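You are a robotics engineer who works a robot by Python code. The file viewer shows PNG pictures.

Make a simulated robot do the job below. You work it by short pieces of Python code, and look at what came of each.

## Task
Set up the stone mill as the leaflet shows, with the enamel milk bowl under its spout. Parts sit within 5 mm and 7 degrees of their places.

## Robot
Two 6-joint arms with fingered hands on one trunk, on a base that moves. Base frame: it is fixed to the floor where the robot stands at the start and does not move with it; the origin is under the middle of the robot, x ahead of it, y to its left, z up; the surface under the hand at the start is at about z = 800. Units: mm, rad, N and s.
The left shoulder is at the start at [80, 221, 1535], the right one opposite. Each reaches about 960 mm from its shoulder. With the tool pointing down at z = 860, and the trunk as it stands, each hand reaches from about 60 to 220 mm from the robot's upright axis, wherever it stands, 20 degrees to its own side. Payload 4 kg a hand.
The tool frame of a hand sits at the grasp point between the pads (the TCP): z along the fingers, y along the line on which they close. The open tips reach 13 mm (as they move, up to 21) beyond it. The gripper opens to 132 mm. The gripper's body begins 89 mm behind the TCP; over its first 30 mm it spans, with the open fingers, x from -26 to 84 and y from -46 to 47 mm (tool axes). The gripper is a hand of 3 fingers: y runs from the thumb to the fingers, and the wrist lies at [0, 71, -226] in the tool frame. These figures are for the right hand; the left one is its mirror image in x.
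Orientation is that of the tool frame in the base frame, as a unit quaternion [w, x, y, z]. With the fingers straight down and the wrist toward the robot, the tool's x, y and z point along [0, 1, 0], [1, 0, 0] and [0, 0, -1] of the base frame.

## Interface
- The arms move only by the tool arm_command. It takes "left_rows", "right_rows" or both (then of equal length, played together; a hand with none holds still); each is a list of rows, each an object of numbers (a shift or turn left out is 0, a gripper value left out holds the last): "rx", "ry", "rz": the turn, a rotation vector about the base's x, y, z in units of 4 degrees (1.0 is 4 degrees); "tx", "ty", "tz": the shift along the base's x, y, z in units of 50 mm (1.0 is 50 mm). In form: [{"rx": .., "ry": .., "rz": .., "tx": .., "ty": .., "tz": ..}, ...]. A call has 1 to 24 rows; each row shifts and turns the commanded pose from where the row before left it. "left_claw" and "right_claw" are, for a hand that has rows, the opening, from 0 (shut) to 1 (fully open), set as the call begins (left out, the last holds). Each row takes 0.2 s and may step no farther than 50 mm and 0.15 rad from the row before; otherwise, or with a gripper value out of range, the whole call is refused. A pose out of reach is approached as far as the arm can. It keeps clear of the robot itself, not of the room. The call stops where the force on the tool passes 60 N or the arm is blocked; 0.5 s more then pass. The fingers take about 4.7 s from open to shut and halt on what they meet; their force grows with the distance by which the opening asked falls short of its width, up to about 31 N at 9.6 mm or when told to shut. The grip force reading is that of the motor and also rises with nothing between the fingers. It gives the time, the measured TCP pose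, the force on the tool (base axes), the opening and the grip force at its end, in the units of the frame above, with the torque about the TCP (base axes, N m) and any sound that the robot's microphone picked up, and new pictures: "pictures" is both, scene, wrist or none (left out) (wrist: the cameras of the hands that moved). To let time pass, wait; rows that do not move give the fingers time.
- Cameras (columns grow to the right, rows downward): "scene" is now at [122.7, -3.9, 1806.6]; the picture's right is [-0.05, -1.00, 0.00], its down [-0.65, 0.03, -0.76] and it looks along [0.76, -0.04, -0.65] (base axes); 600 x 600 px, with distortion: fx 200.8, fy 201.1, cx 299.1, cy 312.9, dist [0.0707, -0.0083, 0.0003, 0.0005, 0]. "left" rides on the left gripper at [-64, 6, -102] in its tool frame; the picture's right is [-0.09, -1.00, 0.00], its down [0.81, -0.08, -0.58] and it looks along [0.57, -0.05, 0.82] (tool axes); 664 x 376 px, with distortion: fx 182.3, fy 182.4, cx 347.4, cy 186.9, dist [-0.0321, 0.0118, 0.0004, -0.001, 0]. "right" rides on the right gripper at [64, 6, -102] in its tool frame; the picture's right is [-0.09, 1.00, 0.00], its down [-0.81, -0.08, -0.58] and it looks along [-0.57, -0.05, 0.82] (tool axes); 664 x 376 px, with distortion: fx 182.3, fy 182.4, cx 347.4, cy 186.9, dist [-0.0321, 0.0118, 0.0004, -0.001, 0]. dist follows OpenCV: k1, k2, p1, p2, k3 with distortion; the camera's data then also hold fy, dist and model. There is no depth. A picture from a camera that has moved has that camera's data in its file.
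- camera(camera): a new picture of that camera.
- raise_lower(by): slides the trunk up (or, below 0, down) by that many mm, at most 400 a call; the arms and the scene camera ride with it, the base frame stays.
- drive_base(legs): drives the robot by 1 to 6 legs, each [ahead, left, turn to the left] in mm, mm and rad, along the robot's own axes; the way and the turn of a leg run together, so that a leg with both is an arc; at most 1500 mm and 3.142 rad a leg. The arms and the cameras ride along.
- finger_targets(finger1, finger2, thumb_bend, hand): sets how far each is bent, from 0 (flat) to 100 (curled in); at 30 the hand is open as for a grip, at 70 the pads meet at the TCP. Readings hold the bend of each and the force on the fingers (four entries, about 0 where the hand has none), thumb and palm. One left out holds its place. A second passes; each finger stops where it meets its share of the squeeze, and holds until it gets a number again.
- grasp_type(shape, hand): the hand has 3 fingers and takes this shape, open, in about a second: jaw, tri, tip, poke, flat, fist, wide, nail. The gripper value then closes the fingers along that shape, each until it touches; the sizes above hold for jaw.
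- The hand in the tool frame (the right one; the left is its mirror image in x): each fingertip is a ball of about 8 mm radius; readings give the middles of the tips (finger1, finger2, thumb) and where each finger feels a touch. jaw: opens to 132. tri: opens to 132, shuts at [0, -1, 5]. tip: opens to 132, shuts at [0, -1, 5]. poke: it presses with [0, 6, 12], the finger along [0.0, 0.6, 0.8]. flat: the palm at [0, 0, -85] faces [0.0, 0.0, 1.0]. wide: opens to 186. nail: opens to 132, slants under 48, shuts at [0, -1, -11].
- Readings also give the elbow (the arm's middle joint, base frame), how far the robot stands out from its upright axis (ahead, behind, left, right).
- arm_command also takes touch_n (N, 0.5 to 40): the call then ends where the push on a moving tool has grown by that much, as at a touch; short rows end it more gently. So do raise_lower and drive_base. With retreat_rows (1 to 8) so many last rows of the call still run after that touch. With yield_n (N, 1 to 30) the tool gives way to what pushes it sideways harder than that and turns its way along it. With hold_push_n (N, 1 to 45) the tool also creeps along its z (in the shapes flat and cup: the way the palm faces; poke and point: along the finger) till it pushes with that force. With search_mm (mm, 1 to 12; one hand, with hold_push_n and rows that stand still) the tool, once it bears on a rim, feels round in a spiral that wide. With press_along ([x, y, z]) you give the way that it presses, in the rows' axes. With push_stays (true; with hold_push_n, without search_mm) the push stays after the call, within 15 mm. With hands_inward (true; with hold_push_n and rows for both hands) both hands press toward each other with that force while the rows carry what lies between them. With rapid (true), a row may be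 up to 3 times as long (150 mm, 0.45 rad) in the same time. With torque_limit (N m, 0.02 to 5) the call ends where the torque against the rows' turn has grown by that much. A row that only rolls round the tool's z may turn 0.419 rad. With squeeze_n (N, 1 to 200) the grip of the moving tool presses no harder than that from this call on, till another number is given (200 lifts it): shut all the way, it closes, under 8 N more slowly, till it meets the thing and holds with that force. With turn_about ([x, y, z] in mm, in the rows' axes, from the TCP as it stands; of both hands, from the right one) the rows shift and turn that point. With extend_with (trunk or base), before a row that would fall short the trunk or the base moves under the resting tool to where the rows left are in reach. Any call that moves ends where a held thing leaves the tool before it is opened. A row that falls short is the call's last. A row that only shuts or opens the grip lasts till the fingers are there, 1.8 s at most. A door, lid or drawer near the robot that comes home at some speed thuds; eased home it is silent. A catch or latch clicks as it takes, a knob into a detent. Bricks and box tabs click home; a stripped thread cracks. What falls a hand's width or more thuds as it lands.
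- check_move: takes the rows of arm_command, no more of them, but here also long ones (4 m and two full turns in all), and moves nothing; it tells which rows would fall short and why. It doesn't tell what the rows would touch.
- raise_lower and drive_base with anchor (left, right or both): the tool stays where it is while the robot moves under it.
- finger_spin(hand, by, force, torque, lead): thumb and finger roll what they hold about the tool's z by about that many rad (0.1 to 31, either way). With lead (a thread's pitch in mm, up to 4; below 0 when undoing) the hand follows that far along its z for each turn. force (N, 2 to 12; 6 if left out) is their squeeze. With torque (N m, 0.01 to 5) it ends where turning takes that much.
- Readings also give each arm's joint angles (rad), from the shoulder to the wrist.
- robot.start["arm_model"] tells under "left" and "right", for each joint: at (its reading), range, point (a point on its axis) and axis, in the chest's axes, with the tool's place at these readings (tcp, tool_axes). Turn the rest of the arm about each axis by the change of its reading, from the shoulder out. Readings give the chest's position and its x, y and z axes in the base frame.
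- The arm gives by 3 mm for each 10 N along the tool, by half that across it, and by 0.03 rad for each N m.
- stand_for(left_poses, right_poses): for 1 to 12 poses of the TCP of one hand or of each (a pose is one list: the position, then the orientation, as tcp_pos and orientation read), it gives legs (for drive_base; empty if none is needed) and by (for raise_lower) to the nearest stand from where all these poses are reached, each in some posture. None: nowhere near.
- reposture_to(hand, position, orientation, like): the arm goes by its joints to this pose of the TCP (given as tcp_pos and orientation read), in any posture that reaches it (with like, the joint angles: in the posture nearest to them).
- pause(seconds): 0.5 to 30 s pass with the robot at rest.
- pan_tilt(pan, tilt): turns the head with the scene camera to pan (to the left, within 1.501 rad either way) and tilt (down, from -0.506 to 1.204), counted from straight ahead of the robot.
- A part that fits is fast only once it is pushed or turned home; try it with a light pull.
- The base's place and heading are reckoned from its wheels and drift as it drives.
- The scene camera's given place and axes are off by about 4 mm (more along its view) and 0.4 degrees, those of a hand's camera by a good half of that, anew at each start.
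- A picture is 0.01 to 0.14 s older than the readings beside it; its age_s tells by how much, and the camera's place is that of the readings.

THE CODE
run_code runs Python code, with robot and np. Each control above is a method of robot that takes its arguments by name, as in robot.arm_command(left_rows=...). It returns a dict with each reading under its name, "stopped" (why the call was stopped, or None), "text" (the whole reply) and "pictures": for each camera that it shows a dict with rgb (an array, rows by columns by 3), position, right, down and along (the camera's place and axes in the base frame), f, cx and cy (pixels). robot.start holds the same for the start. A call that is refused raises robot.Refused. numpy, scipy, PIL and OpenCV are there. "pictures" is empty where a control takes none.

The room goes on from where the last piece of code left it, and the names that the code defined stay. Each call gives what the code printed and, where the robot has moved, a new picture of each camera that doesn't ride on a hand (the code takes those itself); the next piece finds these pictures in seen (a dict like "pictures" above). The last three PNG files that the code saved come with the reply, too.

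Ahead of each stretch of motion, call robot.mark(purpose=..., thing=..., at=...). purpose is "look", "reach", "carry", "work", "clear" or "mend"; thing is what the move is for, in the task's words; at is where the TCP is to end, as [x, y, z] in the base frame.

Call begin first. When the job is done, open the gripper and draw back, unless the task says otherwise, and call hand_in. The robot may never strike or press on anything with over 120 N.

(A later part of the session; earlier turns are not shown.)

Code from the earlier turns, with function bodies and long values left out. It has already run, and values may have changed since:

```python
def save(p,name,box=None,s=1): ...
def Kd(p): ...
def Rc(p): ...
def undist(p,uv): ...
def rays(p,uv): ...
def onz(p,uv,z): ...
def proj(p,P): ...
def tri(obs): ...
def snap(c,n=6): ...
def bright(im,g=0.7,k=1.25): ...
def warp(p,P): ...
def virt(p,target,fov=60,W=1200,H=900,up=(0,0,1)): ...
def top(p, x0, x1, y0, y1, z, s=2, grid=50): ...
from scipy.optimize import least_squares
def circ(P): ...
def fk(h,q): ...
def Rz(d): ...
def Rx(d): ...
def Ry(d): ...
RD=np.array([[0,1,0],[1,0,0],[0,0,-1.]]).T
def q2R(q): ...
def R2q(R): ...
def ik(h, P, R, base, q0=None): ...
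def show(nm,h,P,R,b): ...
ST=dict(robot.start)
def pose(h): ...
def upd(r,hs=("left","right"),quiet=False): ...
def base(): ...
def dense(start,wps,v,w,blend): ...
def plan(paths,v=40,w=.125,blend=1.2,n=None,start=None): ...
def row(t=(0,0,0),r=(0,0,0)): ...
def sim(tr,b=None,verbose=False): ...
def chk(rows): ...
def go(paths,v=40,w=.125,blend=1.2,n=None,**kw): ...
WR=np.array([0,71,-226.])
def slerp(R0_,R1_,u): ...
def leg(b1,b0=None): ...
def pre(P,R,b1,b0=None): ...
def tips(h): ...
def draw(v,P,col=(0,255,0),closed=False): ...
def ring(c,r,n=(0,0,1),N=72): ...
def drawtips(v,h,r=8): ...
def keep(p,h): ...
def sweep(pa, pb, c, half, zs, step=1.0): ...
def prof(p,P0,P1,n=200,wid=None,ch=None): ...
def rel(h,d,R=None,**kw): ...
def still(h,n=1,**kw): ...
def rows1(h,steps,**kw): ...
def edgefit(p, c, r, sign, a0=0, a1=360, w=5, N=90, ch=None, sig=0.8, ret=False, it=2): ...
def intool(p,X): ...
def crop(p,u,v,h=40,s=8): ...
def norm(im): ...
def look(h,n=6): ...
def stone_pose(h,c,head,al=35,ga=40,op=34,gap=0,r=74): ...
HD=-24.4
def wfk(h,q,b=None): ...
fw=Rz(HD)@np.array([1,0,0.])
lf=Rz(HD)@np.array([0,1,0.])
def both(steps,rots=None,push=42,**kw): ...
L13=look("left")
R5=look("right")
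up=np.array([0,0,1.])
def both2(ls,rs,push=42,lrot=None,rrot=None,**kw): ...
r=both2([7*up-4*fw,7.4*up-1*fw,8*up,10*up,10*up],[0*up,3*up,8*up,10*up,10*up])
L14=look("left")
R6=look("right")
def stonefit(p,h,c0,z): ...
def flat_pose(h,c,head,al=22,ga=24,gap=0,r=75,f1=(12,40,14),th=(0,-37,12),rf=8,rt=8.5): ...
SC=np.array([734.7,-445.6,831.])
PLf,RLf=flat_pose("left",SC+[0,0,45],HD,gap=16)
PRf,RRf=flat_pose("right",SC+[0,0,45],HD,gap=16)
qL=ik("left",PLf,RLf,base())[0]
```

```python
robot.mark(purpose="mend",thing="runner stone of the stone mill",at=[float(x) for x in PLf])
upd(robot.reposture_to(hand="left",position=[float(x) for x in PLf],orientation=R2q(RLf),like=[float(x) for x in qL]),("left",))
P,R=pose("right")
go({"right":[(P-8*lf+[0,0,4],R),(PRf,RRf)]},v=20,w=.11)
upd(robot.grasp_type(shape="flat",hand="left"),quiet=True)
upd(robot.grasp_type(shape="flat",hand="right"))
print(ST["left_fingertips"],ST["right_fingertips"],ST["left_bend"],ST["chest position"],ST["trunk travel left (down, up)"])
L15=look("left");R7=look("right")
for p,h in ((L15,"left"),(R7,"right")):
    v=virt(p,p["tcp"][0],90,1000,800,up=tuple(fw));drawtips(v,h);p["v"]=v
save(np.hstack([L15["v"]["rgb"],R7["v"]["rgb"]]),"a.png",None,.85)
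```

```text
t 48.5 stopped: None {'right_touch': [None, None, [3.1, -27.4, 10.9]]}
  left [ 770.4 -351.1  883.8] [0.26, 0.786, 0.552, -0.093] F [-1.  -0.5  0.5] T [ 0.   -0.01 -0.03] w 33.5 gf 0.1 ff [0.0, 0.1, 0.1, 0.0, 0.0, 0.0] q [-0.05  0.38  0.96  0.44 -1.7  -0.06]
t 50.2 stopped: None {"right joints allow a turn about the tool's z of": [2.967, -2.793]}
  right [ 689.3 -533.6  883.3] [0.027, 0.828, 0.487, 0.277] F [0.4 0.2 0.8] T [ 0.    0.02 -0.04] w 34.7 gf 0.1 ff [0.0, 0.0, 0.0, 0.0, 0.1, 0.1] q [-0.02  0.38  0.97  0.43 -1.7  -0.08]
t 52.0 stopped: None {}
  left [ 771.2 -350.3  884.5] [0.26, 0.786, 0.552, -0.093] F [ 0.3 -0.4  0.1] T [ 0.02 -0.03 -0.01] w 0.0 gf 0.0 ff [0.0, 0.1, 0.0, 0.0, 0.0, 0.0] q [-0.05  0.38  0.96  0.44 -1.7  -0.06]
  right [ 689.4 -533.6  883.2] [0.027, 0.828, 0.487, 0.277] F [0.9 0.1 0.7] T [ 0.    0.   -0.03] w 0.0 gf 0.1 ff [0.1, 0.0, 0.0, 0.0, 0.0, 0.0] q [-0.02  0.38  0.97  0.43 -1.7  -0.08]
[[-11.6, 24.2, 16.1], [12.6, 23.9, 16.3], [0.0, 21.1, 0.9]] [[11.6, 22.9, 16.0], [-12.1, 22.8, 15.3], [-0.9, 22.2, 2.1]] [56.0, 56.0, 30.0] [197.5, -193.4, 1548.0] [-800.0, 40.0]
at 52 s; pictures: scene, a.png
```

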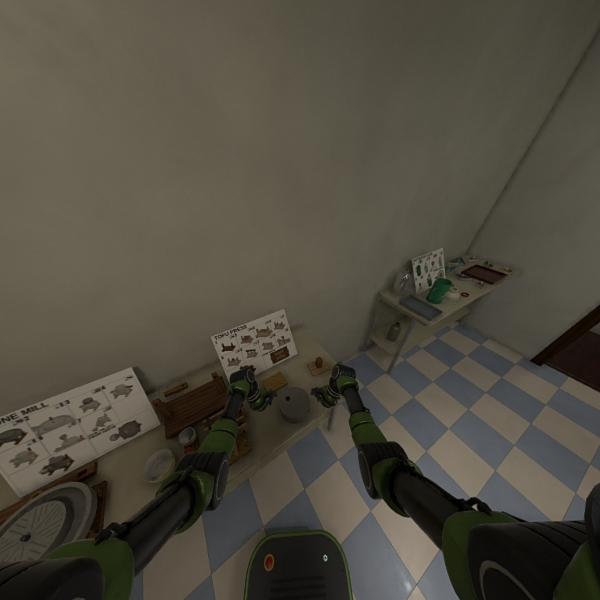

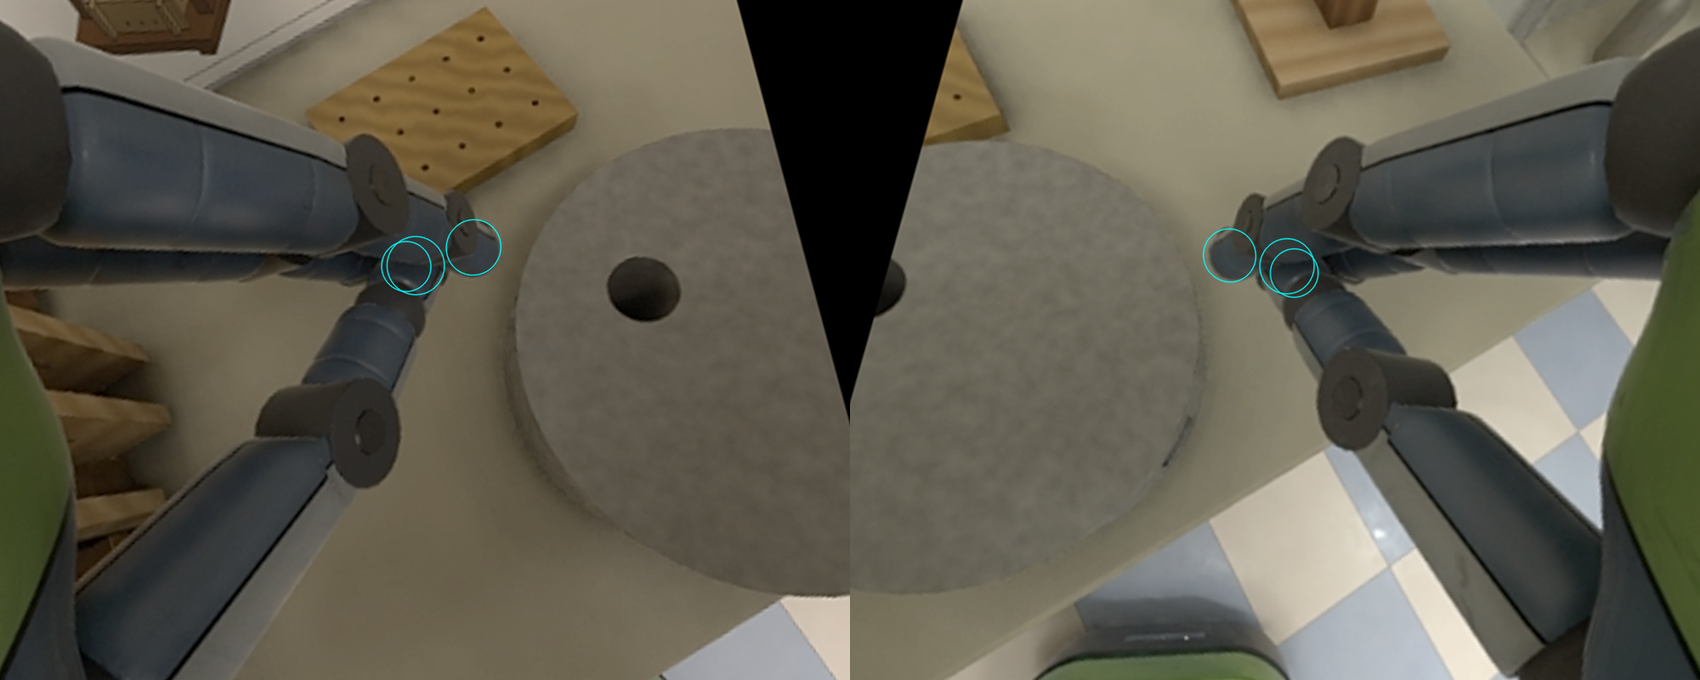

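```python
def blade_pose(h,c,head,al=32,ga=20,gap=0,r=75):
    s=1 if h=="right" else -1
    R=Ry(-al)@Rx(s*ga)@RD;P=np.array([0,-s*(r+8+gap),0])-R@np.array([12*s,23.4,16])
    return np.array(c)+Rz(head)@P,Rz(head)@R
cs={}
for p,h in ((L15,"left"),(R7,"right")):
    for z in (858,860,862): print(h,z,stonefit(p,h,[735,-445],z))
SC=np.array([734.7,-445.6,843.])
for h in ("left","right"):
    P,R=blade_pose(h,SC,HD);s=1 if h=="right" else -1
    print(P,[((P+R@np.array(t)-SC)@Rz(HD)).round() for t in ([0,22,1.5],[0,0,-8],[0,-25,-45],[84*s,6,-95])])
    show("pick",h,P,R,base());show("lift",h,P+[0,0,170],R,base());show("lift",h,P+[0,0,170]+30*fw,R,base())
paths={h:[blade_pose(h,SC+[0,0,15],HD,gap=12),blade_pose(h,SC,HD,gap=5)] for h in ("left","right")}
rows,tr=plan(paths,v=15,w=.08);sim(tr);chk(rows)
```

```text
left 858 (array([ 734.59, -447.34,   76.31]), 0.15, 82)
left 860 (array([ 734.67, -445.94,   75.22]), 0.15, 82)
left 862 (array([ 734.72, -444.56,   74.16]), 0.15, 82)
right 858 (array([ 733.88, -444.08,   76.98]), 0.69, 75)
right 860 (array([ 732.83, -444.53,   76.24]), 0.71, 79)
right 862 (array([ 732.08, -446.03,   74.65]), 0.72, 78)
[ 752.56 -344.17  839.87] [array([-6., 99.,  7.]), array([-30., 102.,   3.]), array([-69., 115.,  19.]), array([-83.,  53., 100.])]
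pick      left   err   0.0 marg 0.57 [-0.11  0.22  1.07  0.29 -1.44 -0.15] elbow [ 463.  -89. 1192.] wrist [ 737. -252. 1062.]
lift      left   err   0.0 marg 0.07 [-0.11  0.16  1.65  0.3  -1.94 -0.  ] elbow [ 444.  -77. 1185.] wrist [ 737. -252. 1232.]
lift      left   err   0.0 marg 0.09 [-0.11  0.24  1.55  0.3  -1.92 -0.02] elbow [ 469.  -91. 1194.] wrist [ 764. -265. 1232.]
[ 670.15 -525.85  839.87] [array([ -6., -99.,   7.]), array([ -30., -102.,    3.]), array([ -69., -115.,   19.]), array([-83., -53., 100.])]
pick      right  err   0.0 marg 0.56 [-0.09  0.22  1.07  0.28 -1.45 -0.18] elbow [ 290. -469. 1191.] wrist [ 591. -574. 1062.]
lift      right  err   0.0 marg 0.06 [-0.09  0.16  1.66  0.3  -1.95 -0.03] elbow [ 269. -461. 1185.] wrist [ 591. -574. 1232.]
lift      right  err   0.0 marg 0.08 [-0.08  0.24  1.55  0.3  -1.93 -0.04] elbow [ 296. -472. 1194.] wrist [ 618. -587. 1232.]
sim left rows 7 worst err 0.0 min margin 0.3 [-0.1   0.22  1.07  0.28 -1.44 -0.16]
sim right rows 7 worst err 0.0 min margin 0.31 [-0.08  0.22  1.08  0.28 -1.45 -0.19]
every row is in reach
left fingertips at the last pose, as now bent (base frame): [[772.0, -366.0, 843.0], [785.0, -348.0, 836.0], [771.0, -348.0, 850.0]]
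right fingertips at the last pose, as now bent (base frame): [[699.0, -526.0, 844.0], [694.0, -548.0, 837.0], [687.0, -538.0, 851.0]]
at 52 s; pictures: scene
```

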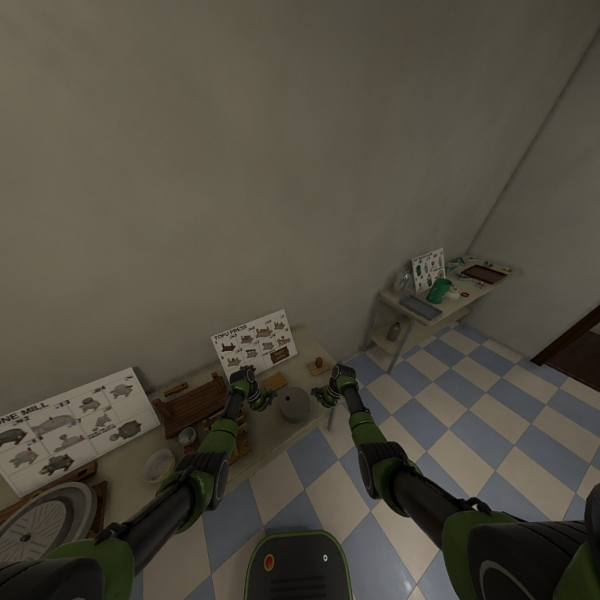

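```python
paths={h:[blade_pose(h,SC+[0,0,15],HD,al=36,gap=12),blade_pose(h,SC,HD,al=36,gap=5)] for h in ("left","right")}
robot.mark(purpose="reach",thing="runner stone of the stone mill",at=[float(x) for x in paths["left"][-1][0]])
go(paths,v=15,w=.08)
L16=look("left");R8=look("right")
def stone75(p,h,c0,z0,a=None):
    a=a or ((HD+15,HD+190) if h=="left" else (HD-190,HD-15))
    x,s,n=edgefit(p,[c0[0],c0[1],z0],75,0,*a,w=5,it=3);o=p["position"];c=o+(np.array([x[0],x[1],z0])-o)*75/x[2]
    return c,s,n
for p,h in ((L16,"left"),(R8,"right")):
    c,s,n=stone75(p,h,SC,860);print(h,c,s,n,"tip rel",(p["tips"][0]-c)@Rz(HD))
    v=virt(p,p["tips"][0]*.6+c*.4,80,1000,1000,up=tuple(fw));drawtips(v,h);draw(v,ring(c,75),closed=True);draw(v,ring(c-[0,0,57],75),closed=True);p["v"]=v
save(np.hstack([L16["v"]["rgb"],R8["v"]["rgb"]]),"a.png",None,.85)
```

```text
t 54.2 stopped: None {"left joints allow a turn about the tool's z of": [2.618, -3.142], "right joints allow a turn about the tool's z of": [3.142, -2.443]}
  left [ 756.  -339.6  837.6] [0.345, 0.816, 0.463, 0.026] F [-0.6  0.3  0.1] T [-0.02  0.02  0.03] w 0.0 gf 0.1 ff [0.0, 0.1, 0.0, 0.0, 0.0, 0.1] q [-0.11  0.19  1.1   0.28 -1.36 -0.18]
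  right [ 668.6 -531.7  840.1] [0.164, 0.757, 0.555, 0.303] F [0.3 0.5 0.2] T [ 0.03 -0.01 -0.04] w 0.0 gf 0.1 ff [0.1, 0.0, 0.1, 0.1, 0.0, 0.0] q [-0.07  0.19  1.1   0.27 -1.38 -0.21]
left [ 735.35 -446.22  859.6 ] 0.14 52 tip rel [  0.38  88.48 -17.67]
right [ 734.84 -446.51  859.66] 0.17 56 tip rel [ -3.54 -87.   -16.81]
at 54 s; pictures: scene, a.png
```

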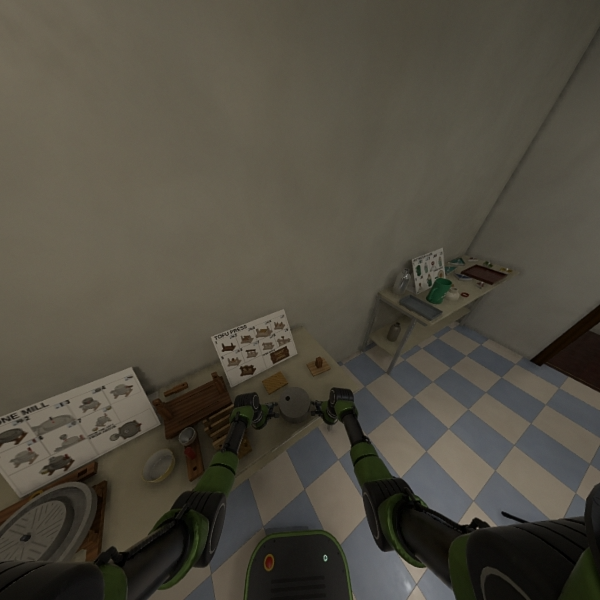

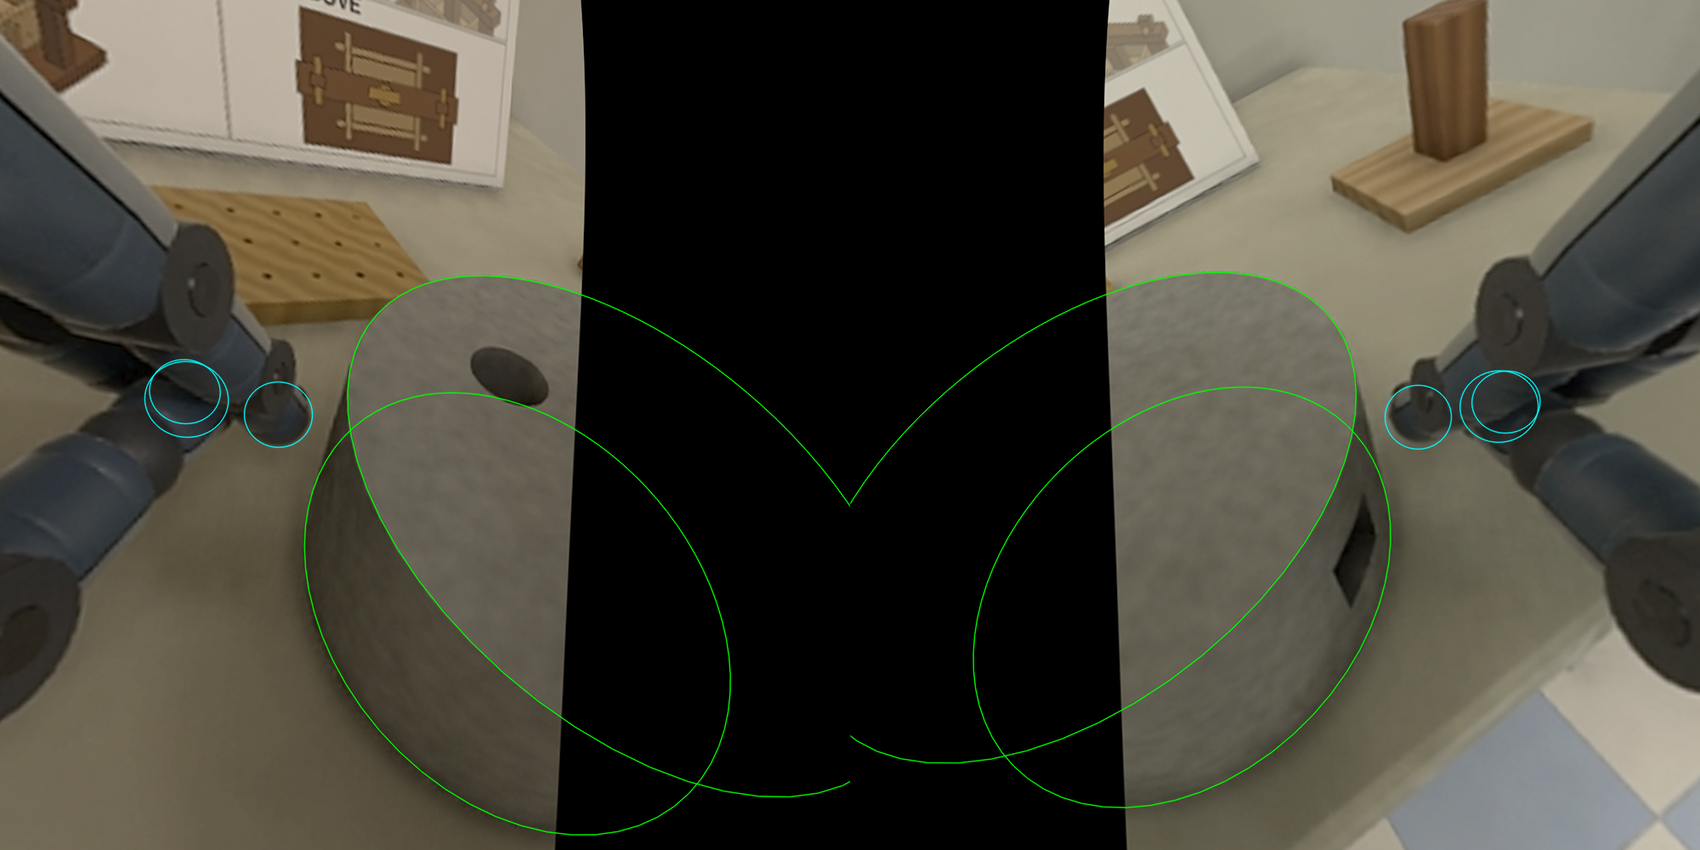

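```python
dl=-.6*fw-4.5*lf+1.5*up;dr=2.2*fw+3*lf+.7*up;z3=np.zeros(3)
r=both2([dl*.6,dl*.4],[dr*.6,dr*.4],push=0)
r=both2([z3]*7,[z3]*7,push=34)
def hs(): print({h:(ST[h+"_grip_width"],ST[h+"_gripper_force"],ST[h+"_fingertips"]) for h in ("left","right")})
hs()
if r["stopped"] is None and min(np.linalg.norm(r[h+"_contact_force"]) for h in ("left","right"))>28:
    robot.mark(purpose="carry",thing="runner stone of the stone mill",at=[750,311,970])
    r=both([2*up,3*up,3*up,2*up,z3,z3],push=34);hs()
L17=look("left");R9=look("right")
for p,h in ((L17,"left"),(R9,"right")):
    c,s,n=stone75(p,h,SC,865);print(h,c,s,n,"tip rel",(p["tips"][0]-c)@Rz(HD))
    v=virt(p,p["tips"][0]*.6+c*.4,80,1000,1000,up=tuple(fw));drawtips(v,h);draw(v,ring(c,75),closed=True);draw(v,ring(c-[0,0,57],75),closed=True);p["v"]=v
save(np.hstack([L17["v"]["rgb"],R9["v"]["rgb"]]),"a.png",None,.85)
```

```text
t 55.3 stopped None {}
  left [ 753.2 -343.3  838.4] [0.345, 0.816, 0.463, 0.026] F [-1.4  0.  -0.1] T [-0.01  0.01 -0.01] [0.0, 0.1, 0.1, 0.1, 0.1, 0.2] [-0.12  0.19  1.1   0.28 -1.36 -0.16]
  right [ 672.  -529.2  840.7] [0.164, 0.757, 0.555, 0.303] F [ 0.3  0.2 -0.6] T [-0.01  0.    0.  ] [0.1, 0.0, 0.0, 0.0, 0.1, 0.0] [-0.08  0.19  1.1   0.27 -1.38 -0.21]
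  sum F [-1.1  0.2 -0.7] mid [ 712.6  -436.25  839.55]
t 57.3 stopped None {'left_mean force': [12.88, 22.67, 2.48], 'left_touch': [[-13.6, 25.5, 20.6], None, None], 'right_mean force': [-9.46, -21.09, 0.93], 'right_touch': [[14.7, 21.7, 17.5], None, None]}
  left [ 752.3 -349.1  841.3] [0.347, 0.803, 0.483, 0.039] F [17.9 31.1  5.7] T [-0.26 -0.04  1.2 ] [43.3, 0.0, 0.0, 0.1, 0.0, 0.1] [-0.14  0.18  1.11  0.28 -1.34 -0.09]
  right [ 673.9 -522.1  840. ] [0.172, 0.768, 0.542, 0.296] F [-12.3 -29.2   1.5] T [ 0.02 -0.07 -0.91] [39.8, 0.0, 0.0, 0.1, 0.0, 0.0] [-0.1   0.19  1.11  0.27 -1.37 -0.14]
  sum F [5.6 1.9 7.2] mid [ 713.1  -435.6   840.65]
{'left': (0.0, 0.0, [[-11.9, 22.6, 15.8], [12.2, 24.6, 17.5], [-0.4, 22.0, -1.1]]), 'right': (0.0, 0.1, [[11.0, 18.7, 15.7], [-11.6, 18.2, 15.9], [-0.1, 16.1, 0.0]])}
t 59.2 stopped None {'left_mean force': [17.11, 28.77, -0.45], 'left_touch': [[-13.8, 12.3, 16.2], None, None], 'right_mean force': [-13.04, -30.88, -12.42], 'right_touch': [[14.1, 18.4, 17.0], None, None]}
  left [ 751.7 -349.1  849.7] [0.341, 0.81, 0.476, 0.038] F [15.9 29.   0.7] T [ 0.15 -0.16  0.69] [43.1, 0.0, 0.0, 0.1, 0.0, 0.1] [-0.14  0.17  1.16  0.27 -1.38 -0.09]
  right [ 671.2 -522.7  843.1] [0.17, 0.772, 0.542, 0.286] F [-13.3 -31.2 -12.5] T [-0.18  0.42 -0.86] [43.8, 0.0, 0.0, 0.1, 0.1, 0.0] [-0.11  0.18  1.14  0.26 -1.4  -0.12]
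  sum F [  2.6  -2.2 -11.8] mid [ 711.45 -435.9   846.4 ]
{'left': (126.2, 0.0, [[-11.8, 8.7, 13.5], [12.1, 20.5, 15.7], [0.1, 18.2, 0.8]]), 'right': (0.0, 0.0, [[12.0, 15.9, 15.3], [-11.6, 18.2, 15.9], [-0.4, 14.7, -0.1]])}
left [ 742.51 -446.09  856.57] 1.45 74 tip rel [-18.41  76.77  -9.81]
right [ 736.8  -446.46  860.74] 1.61 70 tip rel [ -8.02 -80.94 -17.09]
at 59 s; pictures: scene, a.png
```

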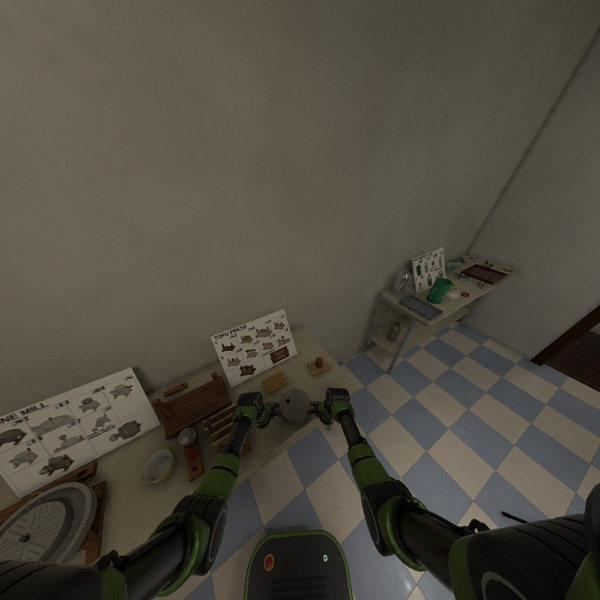

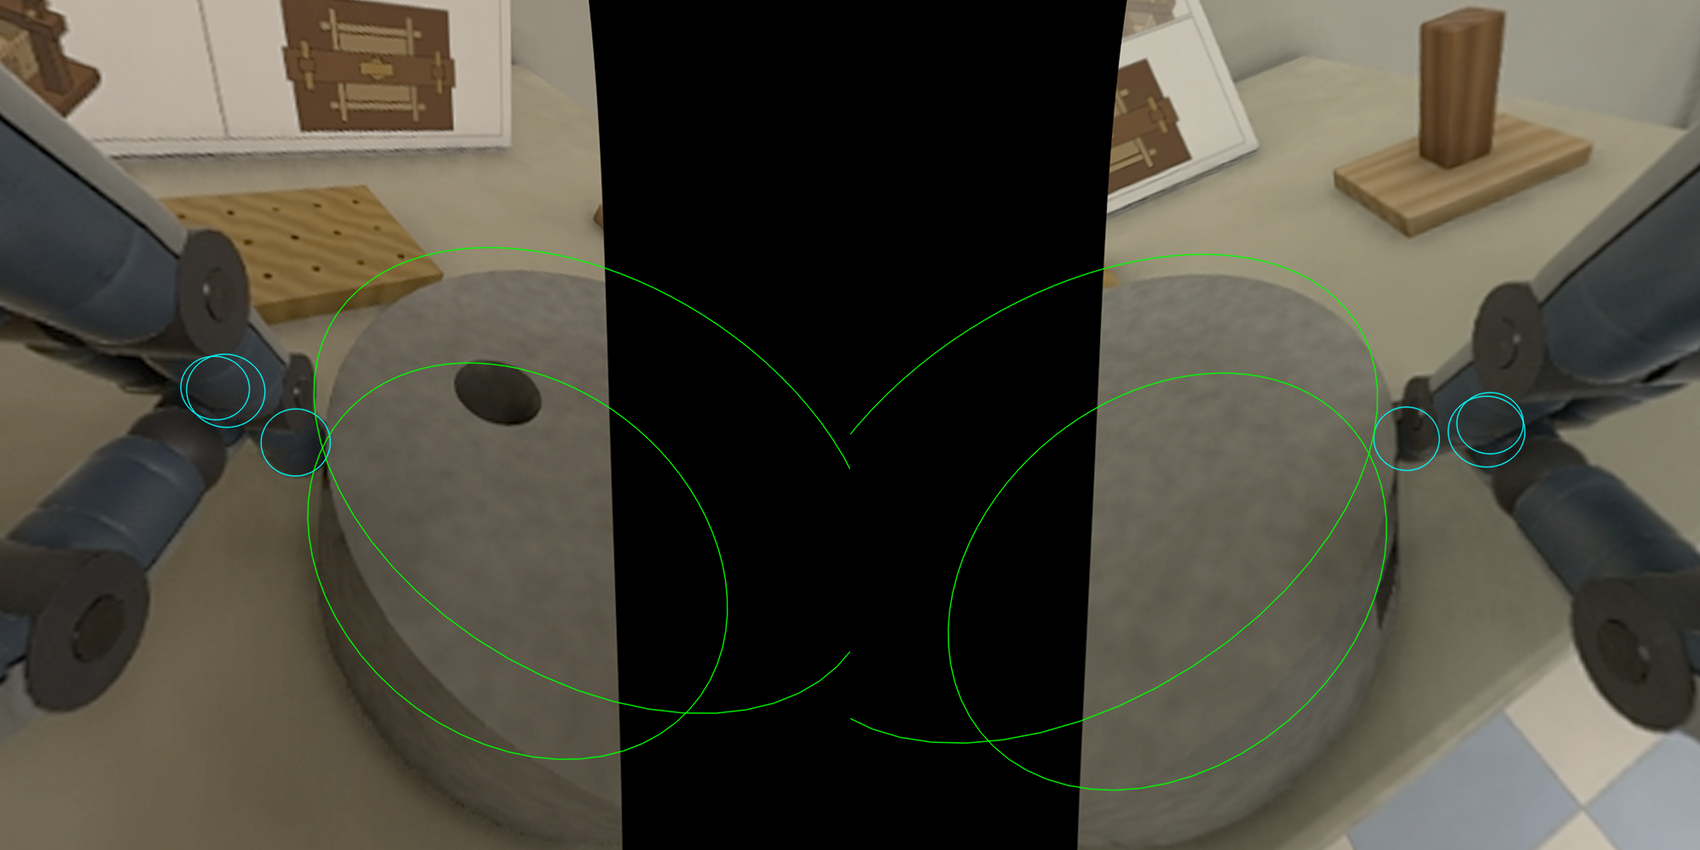

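```python
save(np.hstack([top(p,630,850,-560,-340,860,3.6,20) for p in (L17,R9)]),"a.png")
save(np.vstack([np.hstack([bright(L16["rgb"]),bright(R8["rgb"])]),np.hstack([bright(L17["rgb"]),bright(R9["rgb"])])]),"b.png",None,1.3)
print(ST["left_bend"],ST["right_bend"],L17["tips"],R9["tips"],L16["tips"][0],R8["tips"][0])
S5=snap("scene");save(virt(S5,[735,-445,850],20,1000,1000),"c.png")
```

```text
[65.0, 57.0, 70.0] [59.0, 58.0, 70.0] [[ 757.46 -368.58  846.76]
 [ 780.09 -354.36  845.74]
 [ 766.1  -355.52  858.93]] [[ 696.06 -516.86  843.65]
 [ 692.27 -539.69  838.44]
 [ 682.46 -528.75  851.78]] [ 772.25 -365.79  841.92] [ 695.67 -524.28  842.85]
at 59 s; pictures: a.png, b.png, c.png
```

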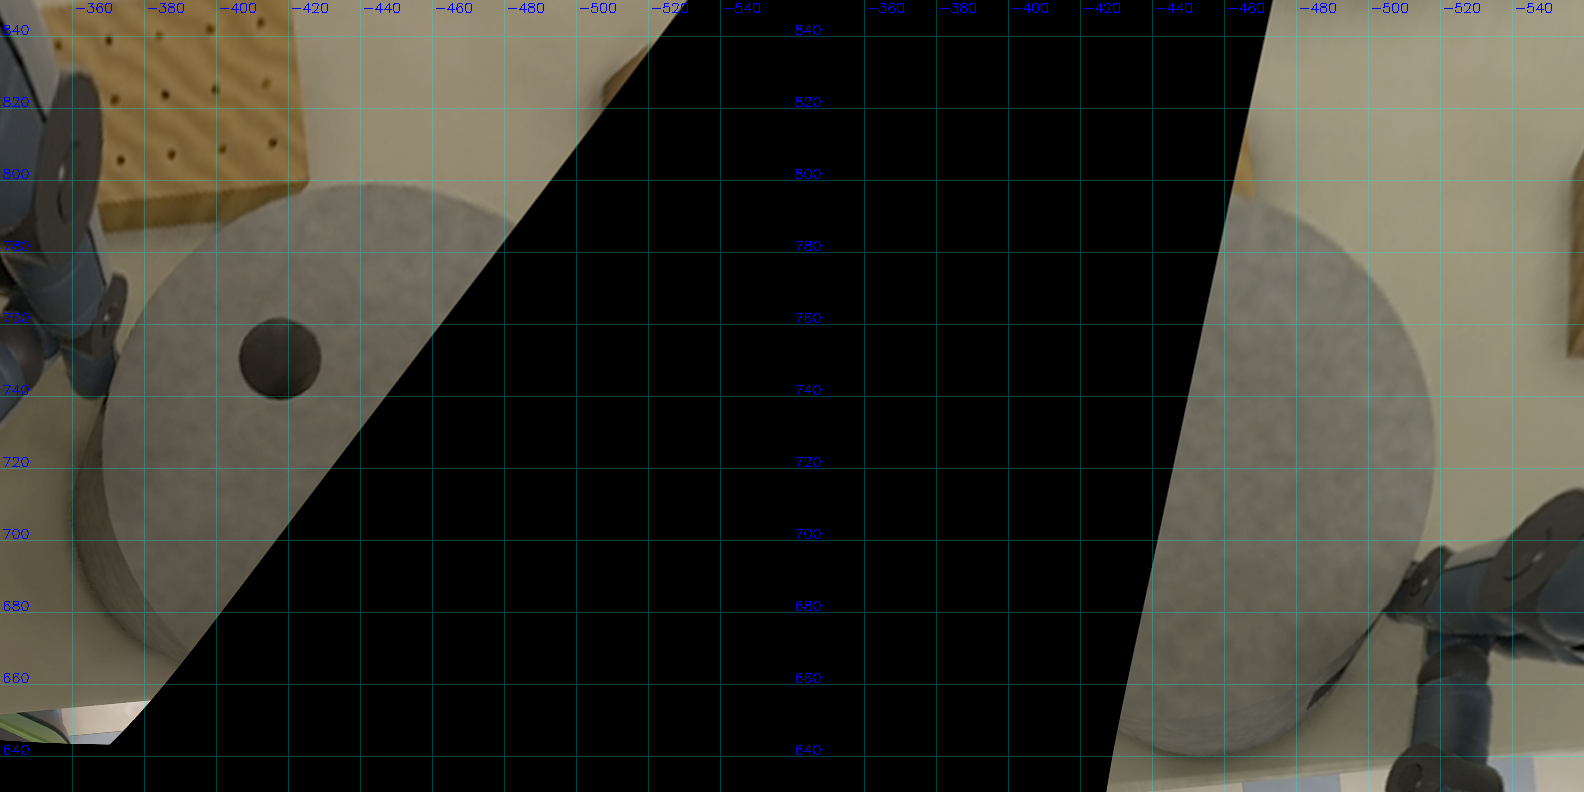

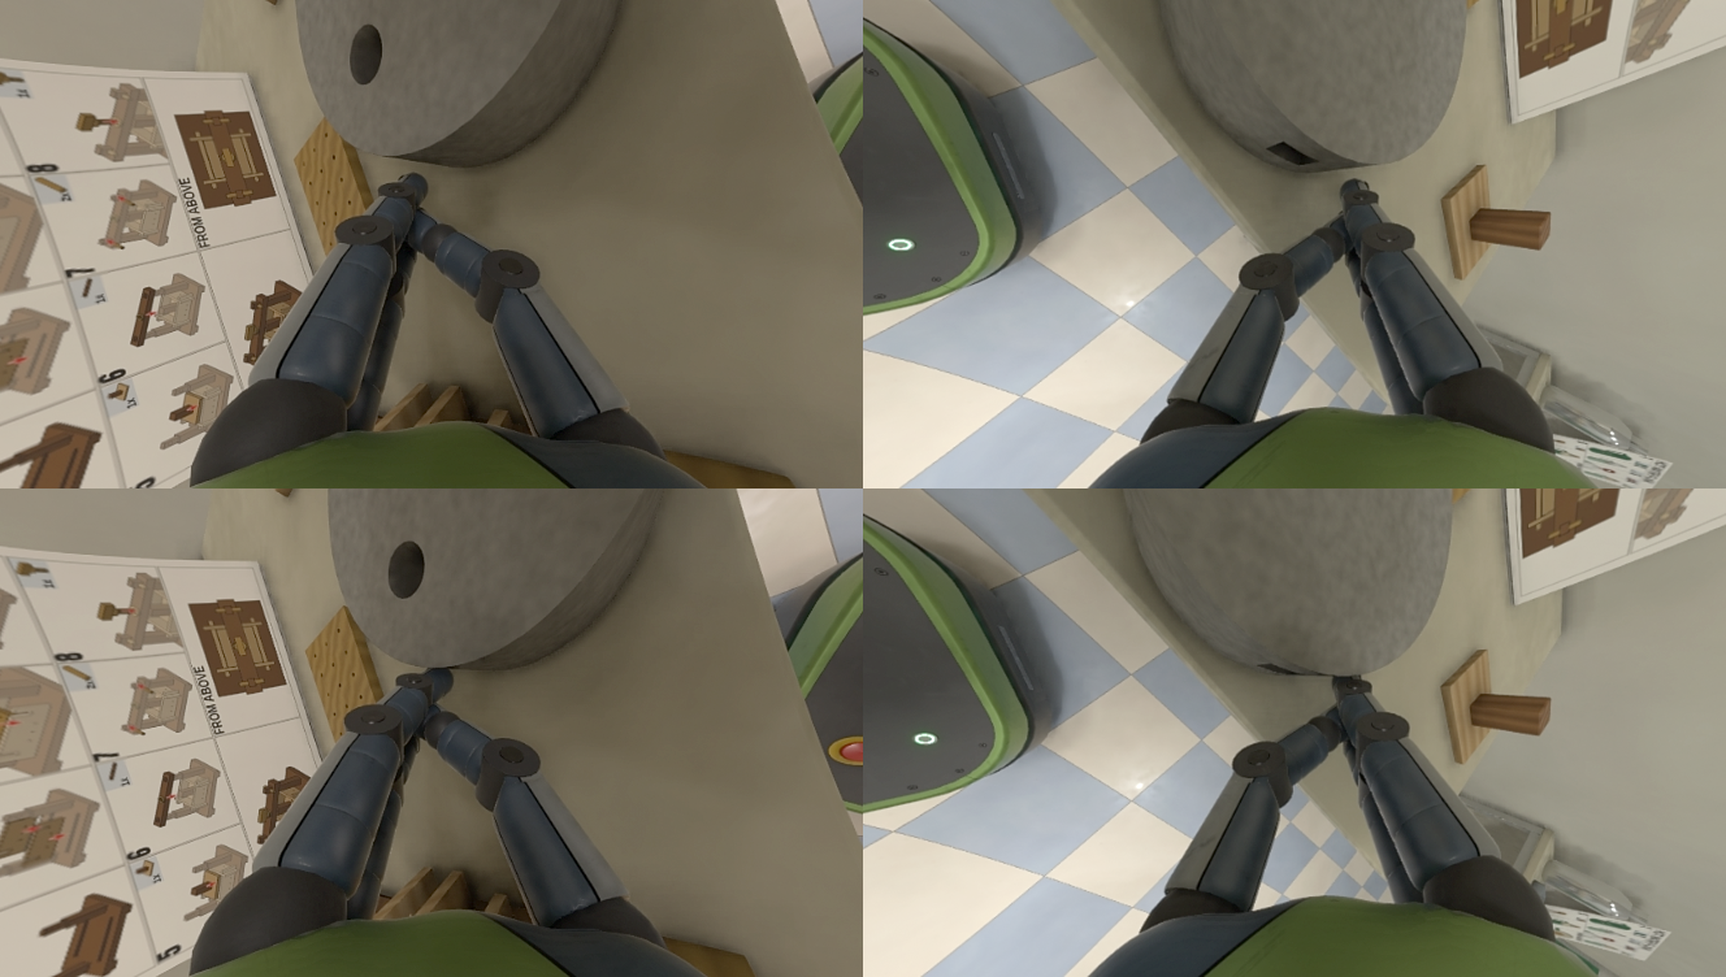

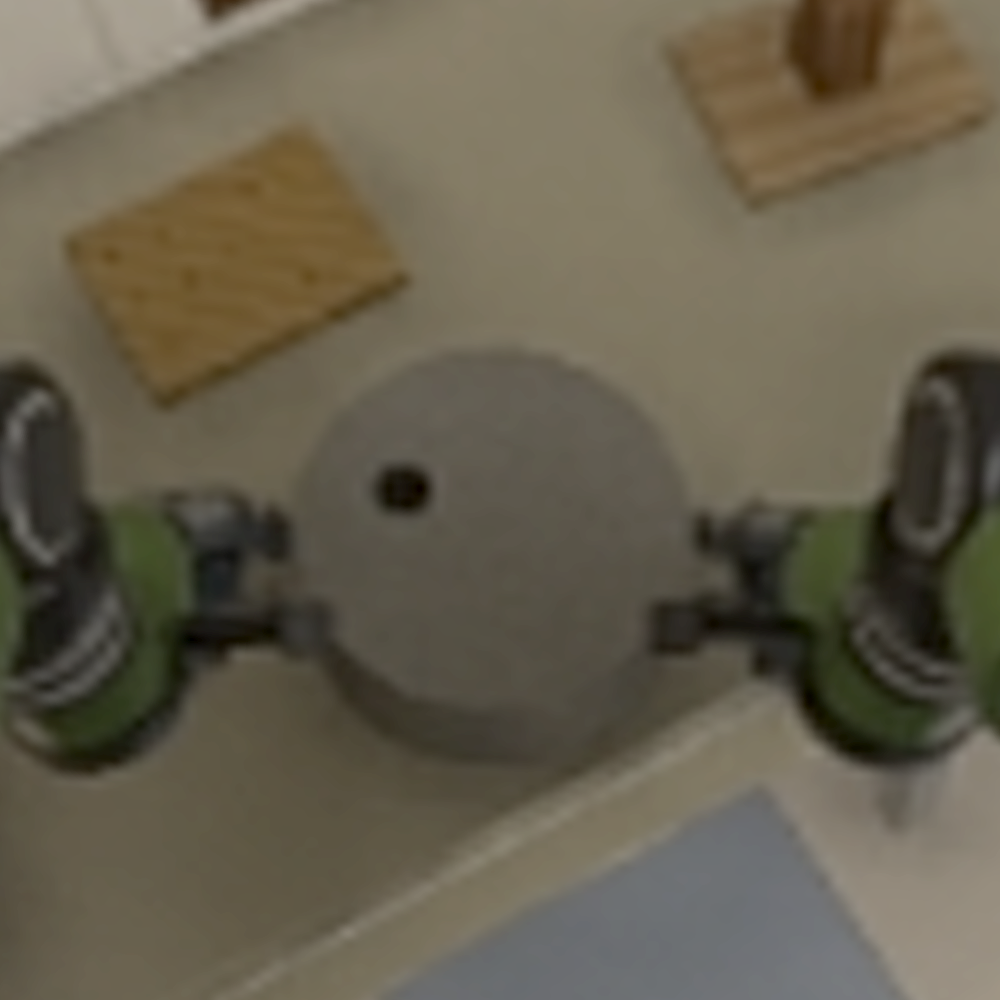

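```python
def runner_pose(c,feed,tilt=4,ty=-60.5,tz=9,depth=18):
    # c: centre of the runner's top; thumb tip goes to the middle of the feed hole
    R=Rz(feed+180)@RD@Rx(-tilt)
    hole=np.array(c,float)+Rz(feed)@[36,0,-depth]
    return hole-R@np.array([0,ty,tz]),R
P,R=runner_pose([724,-443.5,860],43.5);print(P,P+R@[0,-60.5,9],P+R@[12,60.5,9],P+R@WR)
for cz in (1480,1460):
    b=[192,-193.3,HD,cz];print(cz)
    show("pick","left",P,R,b);show("lift","left",P+[0,0,120],R,b)
    show("mid","left",*runner_pose([720,-200,1000],52),b)
    show("mid","left",*runner_pose([720,0,1020],62),b)
    show("mid","left",*runner_pose([720,200,1025],80),b)
    show("over","left",*runner_pose([713.5,391,1025],95),b)
    show("on","left",*runner_pose([713.5,391,991],95),b)
Ppark=np.array([192,-193.3,0])+Rz(HD)@[430,-400,1060];Rpark=Rz(HD+100)@RD
show("park","right",Ppark,Rpark,base());print(Ppark)
```

```text
[ 706.79 -459.83  855.2 ] [ 750.11 -418.72  842.  ] [ 670.82 -510.51  850.44] [ 666.85 -497.73 1085.6 ]
1480
pick      left   err   0.0 marg 0.46 [-0.57  0.56  0.85 -0.61 -1.54 -1.33] elbow [ 486. -220. 1183.] wrist [ 667. -498. 1090.]
lift      left   err   0.0 marg 0.16 [-0.57  0.52  1.26 -0.64 -1.85 -1.55] elbow [ 480. -211. 1175.] wrist [ 667. -498. 1210.]
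mid       left   err   0.0 marg 0.07 [-0.22  0.08  1.95 -0.68 -1.93 -1.87] elbow [ 414.  -68. 1110.] wrist [ 672. -262. 1230.]
mid       left   err   0.0 marg 0.19 [ 0.3  -0.06  2.18 -0.61 -1.82 -2.17] elbow [ 374.  -29. 1104.] wrist [ 683.  -69. 1250.]
mid       left   err   0.0 marg 0.29 [ 0.83  0.07  2.04 -0.52 -1.72 -2.34] elbow [ 420.   -1. 1109.] wrist [ 706.  123. 1255.]
over      left   err   0.0 marg 0.42 [ 1.18  0.37  1.64 -0.48 -1.58 -2.35] elbow [ 484.   89. 1144.] wrist [ 720.  313. 1255.]
on        left   err   0.0 marg 0.50 [ 1.18  0.34  1.58 -0.48 -1.5  -2.31] elbow [ 477.   83. 1140.] wrist [ 720.  313. 1221.]
1460
pick      left   err   0.0 marg 0.40 [-0.57  0.54  0.94 -0.61 -1.6  -1.37] elbow [ 483. -215. 1159.] wrist [ 667. -498. 1090.]
lift      left   err   0.0 marg 0.12 [-0.57  0.53  1.3  -0.65 -1.89 -1.59] elbow [ 481. -213. 1157.] wrist [ 667. -498. 1210.]
mid       left   err   0.0 marg 0.03 [-0.22  0.1   1.99 -0.69 -1.98 -1.91] elbow [ 420.  -72. 1091.] wrist [ 672. -262. 1230.]
mid       left   err   0.0 marg 0.14 [ 0.3  -0.04  2.22 -0.62 -1.87 -2.21] elbow [ 384.  -30. 1084.] wrist [ 683.  -69. 1250.]
mid       left   err   0.0 marg 0.24 [ 0.83  0.1   2.08 -0.53 -1.77 -2.37] elbow [ 429.    2. 1091.] wrist [ 706.  123. 1255.]
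over      left   err   0.0 marg 0.38 [ 1.18  0.39  1.68 -0.48 -1.63 -2.38] elbow [ 488.   93. 1127.] wrist [ 720.  313. 1255.]
on        left   err   0.0 marg 0.46 [ 1.18  0.36  1.62 -0.48 -1.55 -2.34] elbow [ 481.   87. 1122.] wrist [ 720.  313. 1221.]
park      right  err   0.0 marg 0.37 [ 0.32 -0.03  2.06 -0.61 -1.64 -2.23] elbow [ 198. -448. 1172.] wrist [ 436. -667. 1291.]
[ 418.35 -735.21 1060.  ]
at 59 s; pictures: none, as the robot has not moved
```

```python
robot.mark(purpose="mend",thing="runner stone of the stone mill",at=[707,-460,900])
r=both2([-3*up,-2*up+6*lf,12*lf,14*lf+6*up],[-5*up,-3*up-6*lf,-12*lf,-14*lf+6*up],push=0)
def jway(h,P1,R1,us=(.33,.66),P0=None,R0=None,b=None):
    qa=np.array(ST[h+"_joint angles"]) if P0 is None else ik(h,P0,R0,b or base(),ST[h+"_joint angles"])[0]
    qb=ik(h,P1,R1,b or base())[0]
    return [wfk(h,qa+(qb-qa)*u,b) for u in us]+[(np.array(P1,float),R1)]
PH,RH=runner_pose([724,-443.5,860+45+68],43.5)
Pl,Rl=pose("left");Pr_,Rr_=pose("right")
paths={"left":[(Pl+[0,0,70],Rl),(Pl+[-5,-10,110],slerp(Rl,RH,.25)),(PH,RH)],"right":[(Pr_-40*lf+[0,0,50],Rr_)]+jway("right",Ppark,Rpark,P0=Pr_-40*lf+[0,0,50],R0=Rr_)}
rows,tr=plan(paths,v=44,w=.135);sim(tr);t=robot.check_move(**rows)["text"];print(t)
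print([round(float(np.linalg.norm((a[0]+a[1]@WR*.6)-(b[0]+b[1]@WR*.6)))) for a,b in zip(tr["left"],tr["right"])])
```

```text
t 60.8 stopped None {}
  left [ 758.4 -329.3  848.9] [0.346, 0.817, 0.461, 0.029] F [-1.4  0.1  1.2] T [-0.01  0.03  0.01] [0.0, 0.0, 0.0, 0.1, 0.0, 0.0] [-0.08  0.17  1.16  0.27 -1.4  -0.19]
  right [ 665.8 -541.6  849.4] [0.166, 0.758, 0.554, 0.303] F [ 0.1 -1.1 -0.5] T [ 0.03  0.02 -0.01] [0.0, 0.0, 0.0, 0.1, 0.0, 0.0] [-0.05  0.18  1.14  0.27 -1.41 -0.23]
  sum F [-1.3 -1.   0.7] mid [ 712.1  -435.45  849.15]
sim left rows 18 worst err 0.0 min margin 0.14 [-0.57  0.52  1.04 -0.62 -1.67 -1.42]
sim right rows 18 worst err 0.0 min margin 0.33 [ 0.32 -0.03  2.06 -0.61 -1.64 -2.23]
every row is in reach
left fingertips at the last pose, as now bent (base frame): [[685.0, -466.0, 954.0], [699.0, -486.0, 955.0], [693.0, -475.0, 970.0]]
right fingertips at the last pose, as now bent (base frame): [[411.0, -713.0, 1043.0], [434.0, -719.0, 1043.0], [422.0, -719.0, 1060.0]]
[324, 334, 351, 364, 370, 373, 372, 369, 363, 357, 352, 347, 342, 340, 339, 339, 340, 341, 342]
at 61 s; pictures: scene
```

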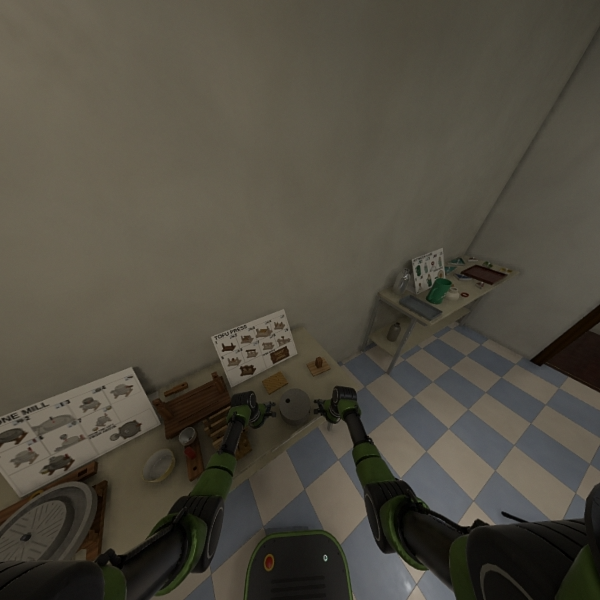

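```python
robot.mark(purpose="reach",thing="runner stone of the stone mill",at=[707,-460,900])
upd(robot.arm_command(**rows))
upd(robot.grasp_type(shape="jaw",hand="left"),quiet=True)
upd(robot.raise_lower(by=-68));print(base(),ST["left_fingertips"])
L18=look("left")
c,s,n=stone75(L18,"left",[724,-443.5],860,(180,450));print(c,s,n)
save(bright(L18["rgb"]),"a.png",None,2.2);save(top(L18,630,830,-550,-340,860,5,20),"b.png")
```

```text
t 65.9 stopped: None {"left joints allow a turn about the tool's z of": [1.396, -4.538], "right joints allow a turn about the tool's z of": [0.524, -0.698]}
  left [ 707.3 -461.7  969.4] [0.031, 0.919, -0.393, -0.015] F [ 0.5 -0.1 -0.5] T [0.   0.01 0.02] w 0.2 gf 0.1 ff [0.1, 0.1, 0.1, 0.1, 0.1, 0.1] q [-0.57  0.53  1.05 -0.62 -1.69 -1.43]
  right [ 417.5 -735.5 1059. ] [-0.001, 0.127, 0.992, 0.002] F [ 0.1 -1.1 -0.4] T [-0.03  0.   -0.02] w 0.0 gf 0.1 ff [0.0, 0.1, 0.0, 0.0, 0.1, 0.1] q [ 0.32 -0.02  2.07 -0.6  -1.65 -2.24]
t 68.4 stopped: None {}
  left [ 707.2 -461.6  902.4] [0.031, 0.919, -0.393, -0.015] F [-0.2 -0.2  0. ] T [-0.01  0.01  0.03] w 132.0 gf 0.0 ff [0.0, 0.0, 0.1, 0.0, 0.0, 0.0] q [-0.57  0.53  1.05 -0.62 -1.69 -1.43]
  right [ 417.8 -734.   989.5] [-0.001, 0.127, 0.992, 0.002] F [ 0.5 -0.1  0.6] T [0. 0. 0.] w 0.0 gf 0.0 ff [0.0, 0.0, 0.0, 0.0, 0.0, 0.0] q [ 0.32 -0.02  2.07 -0.6  -1.65 -2.24]
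[192.1, -193.3, np.float64(-24.386579833144165), 1471.8] [[-12.5, 73.1, 8.1], [12.3, 74.1, 6.8], [0.6, -74.7, 4.0]]
[ 726.05 -442.34  858.87] 0.19 78
at 68 s; pictures: scene, a.png, b.png
```

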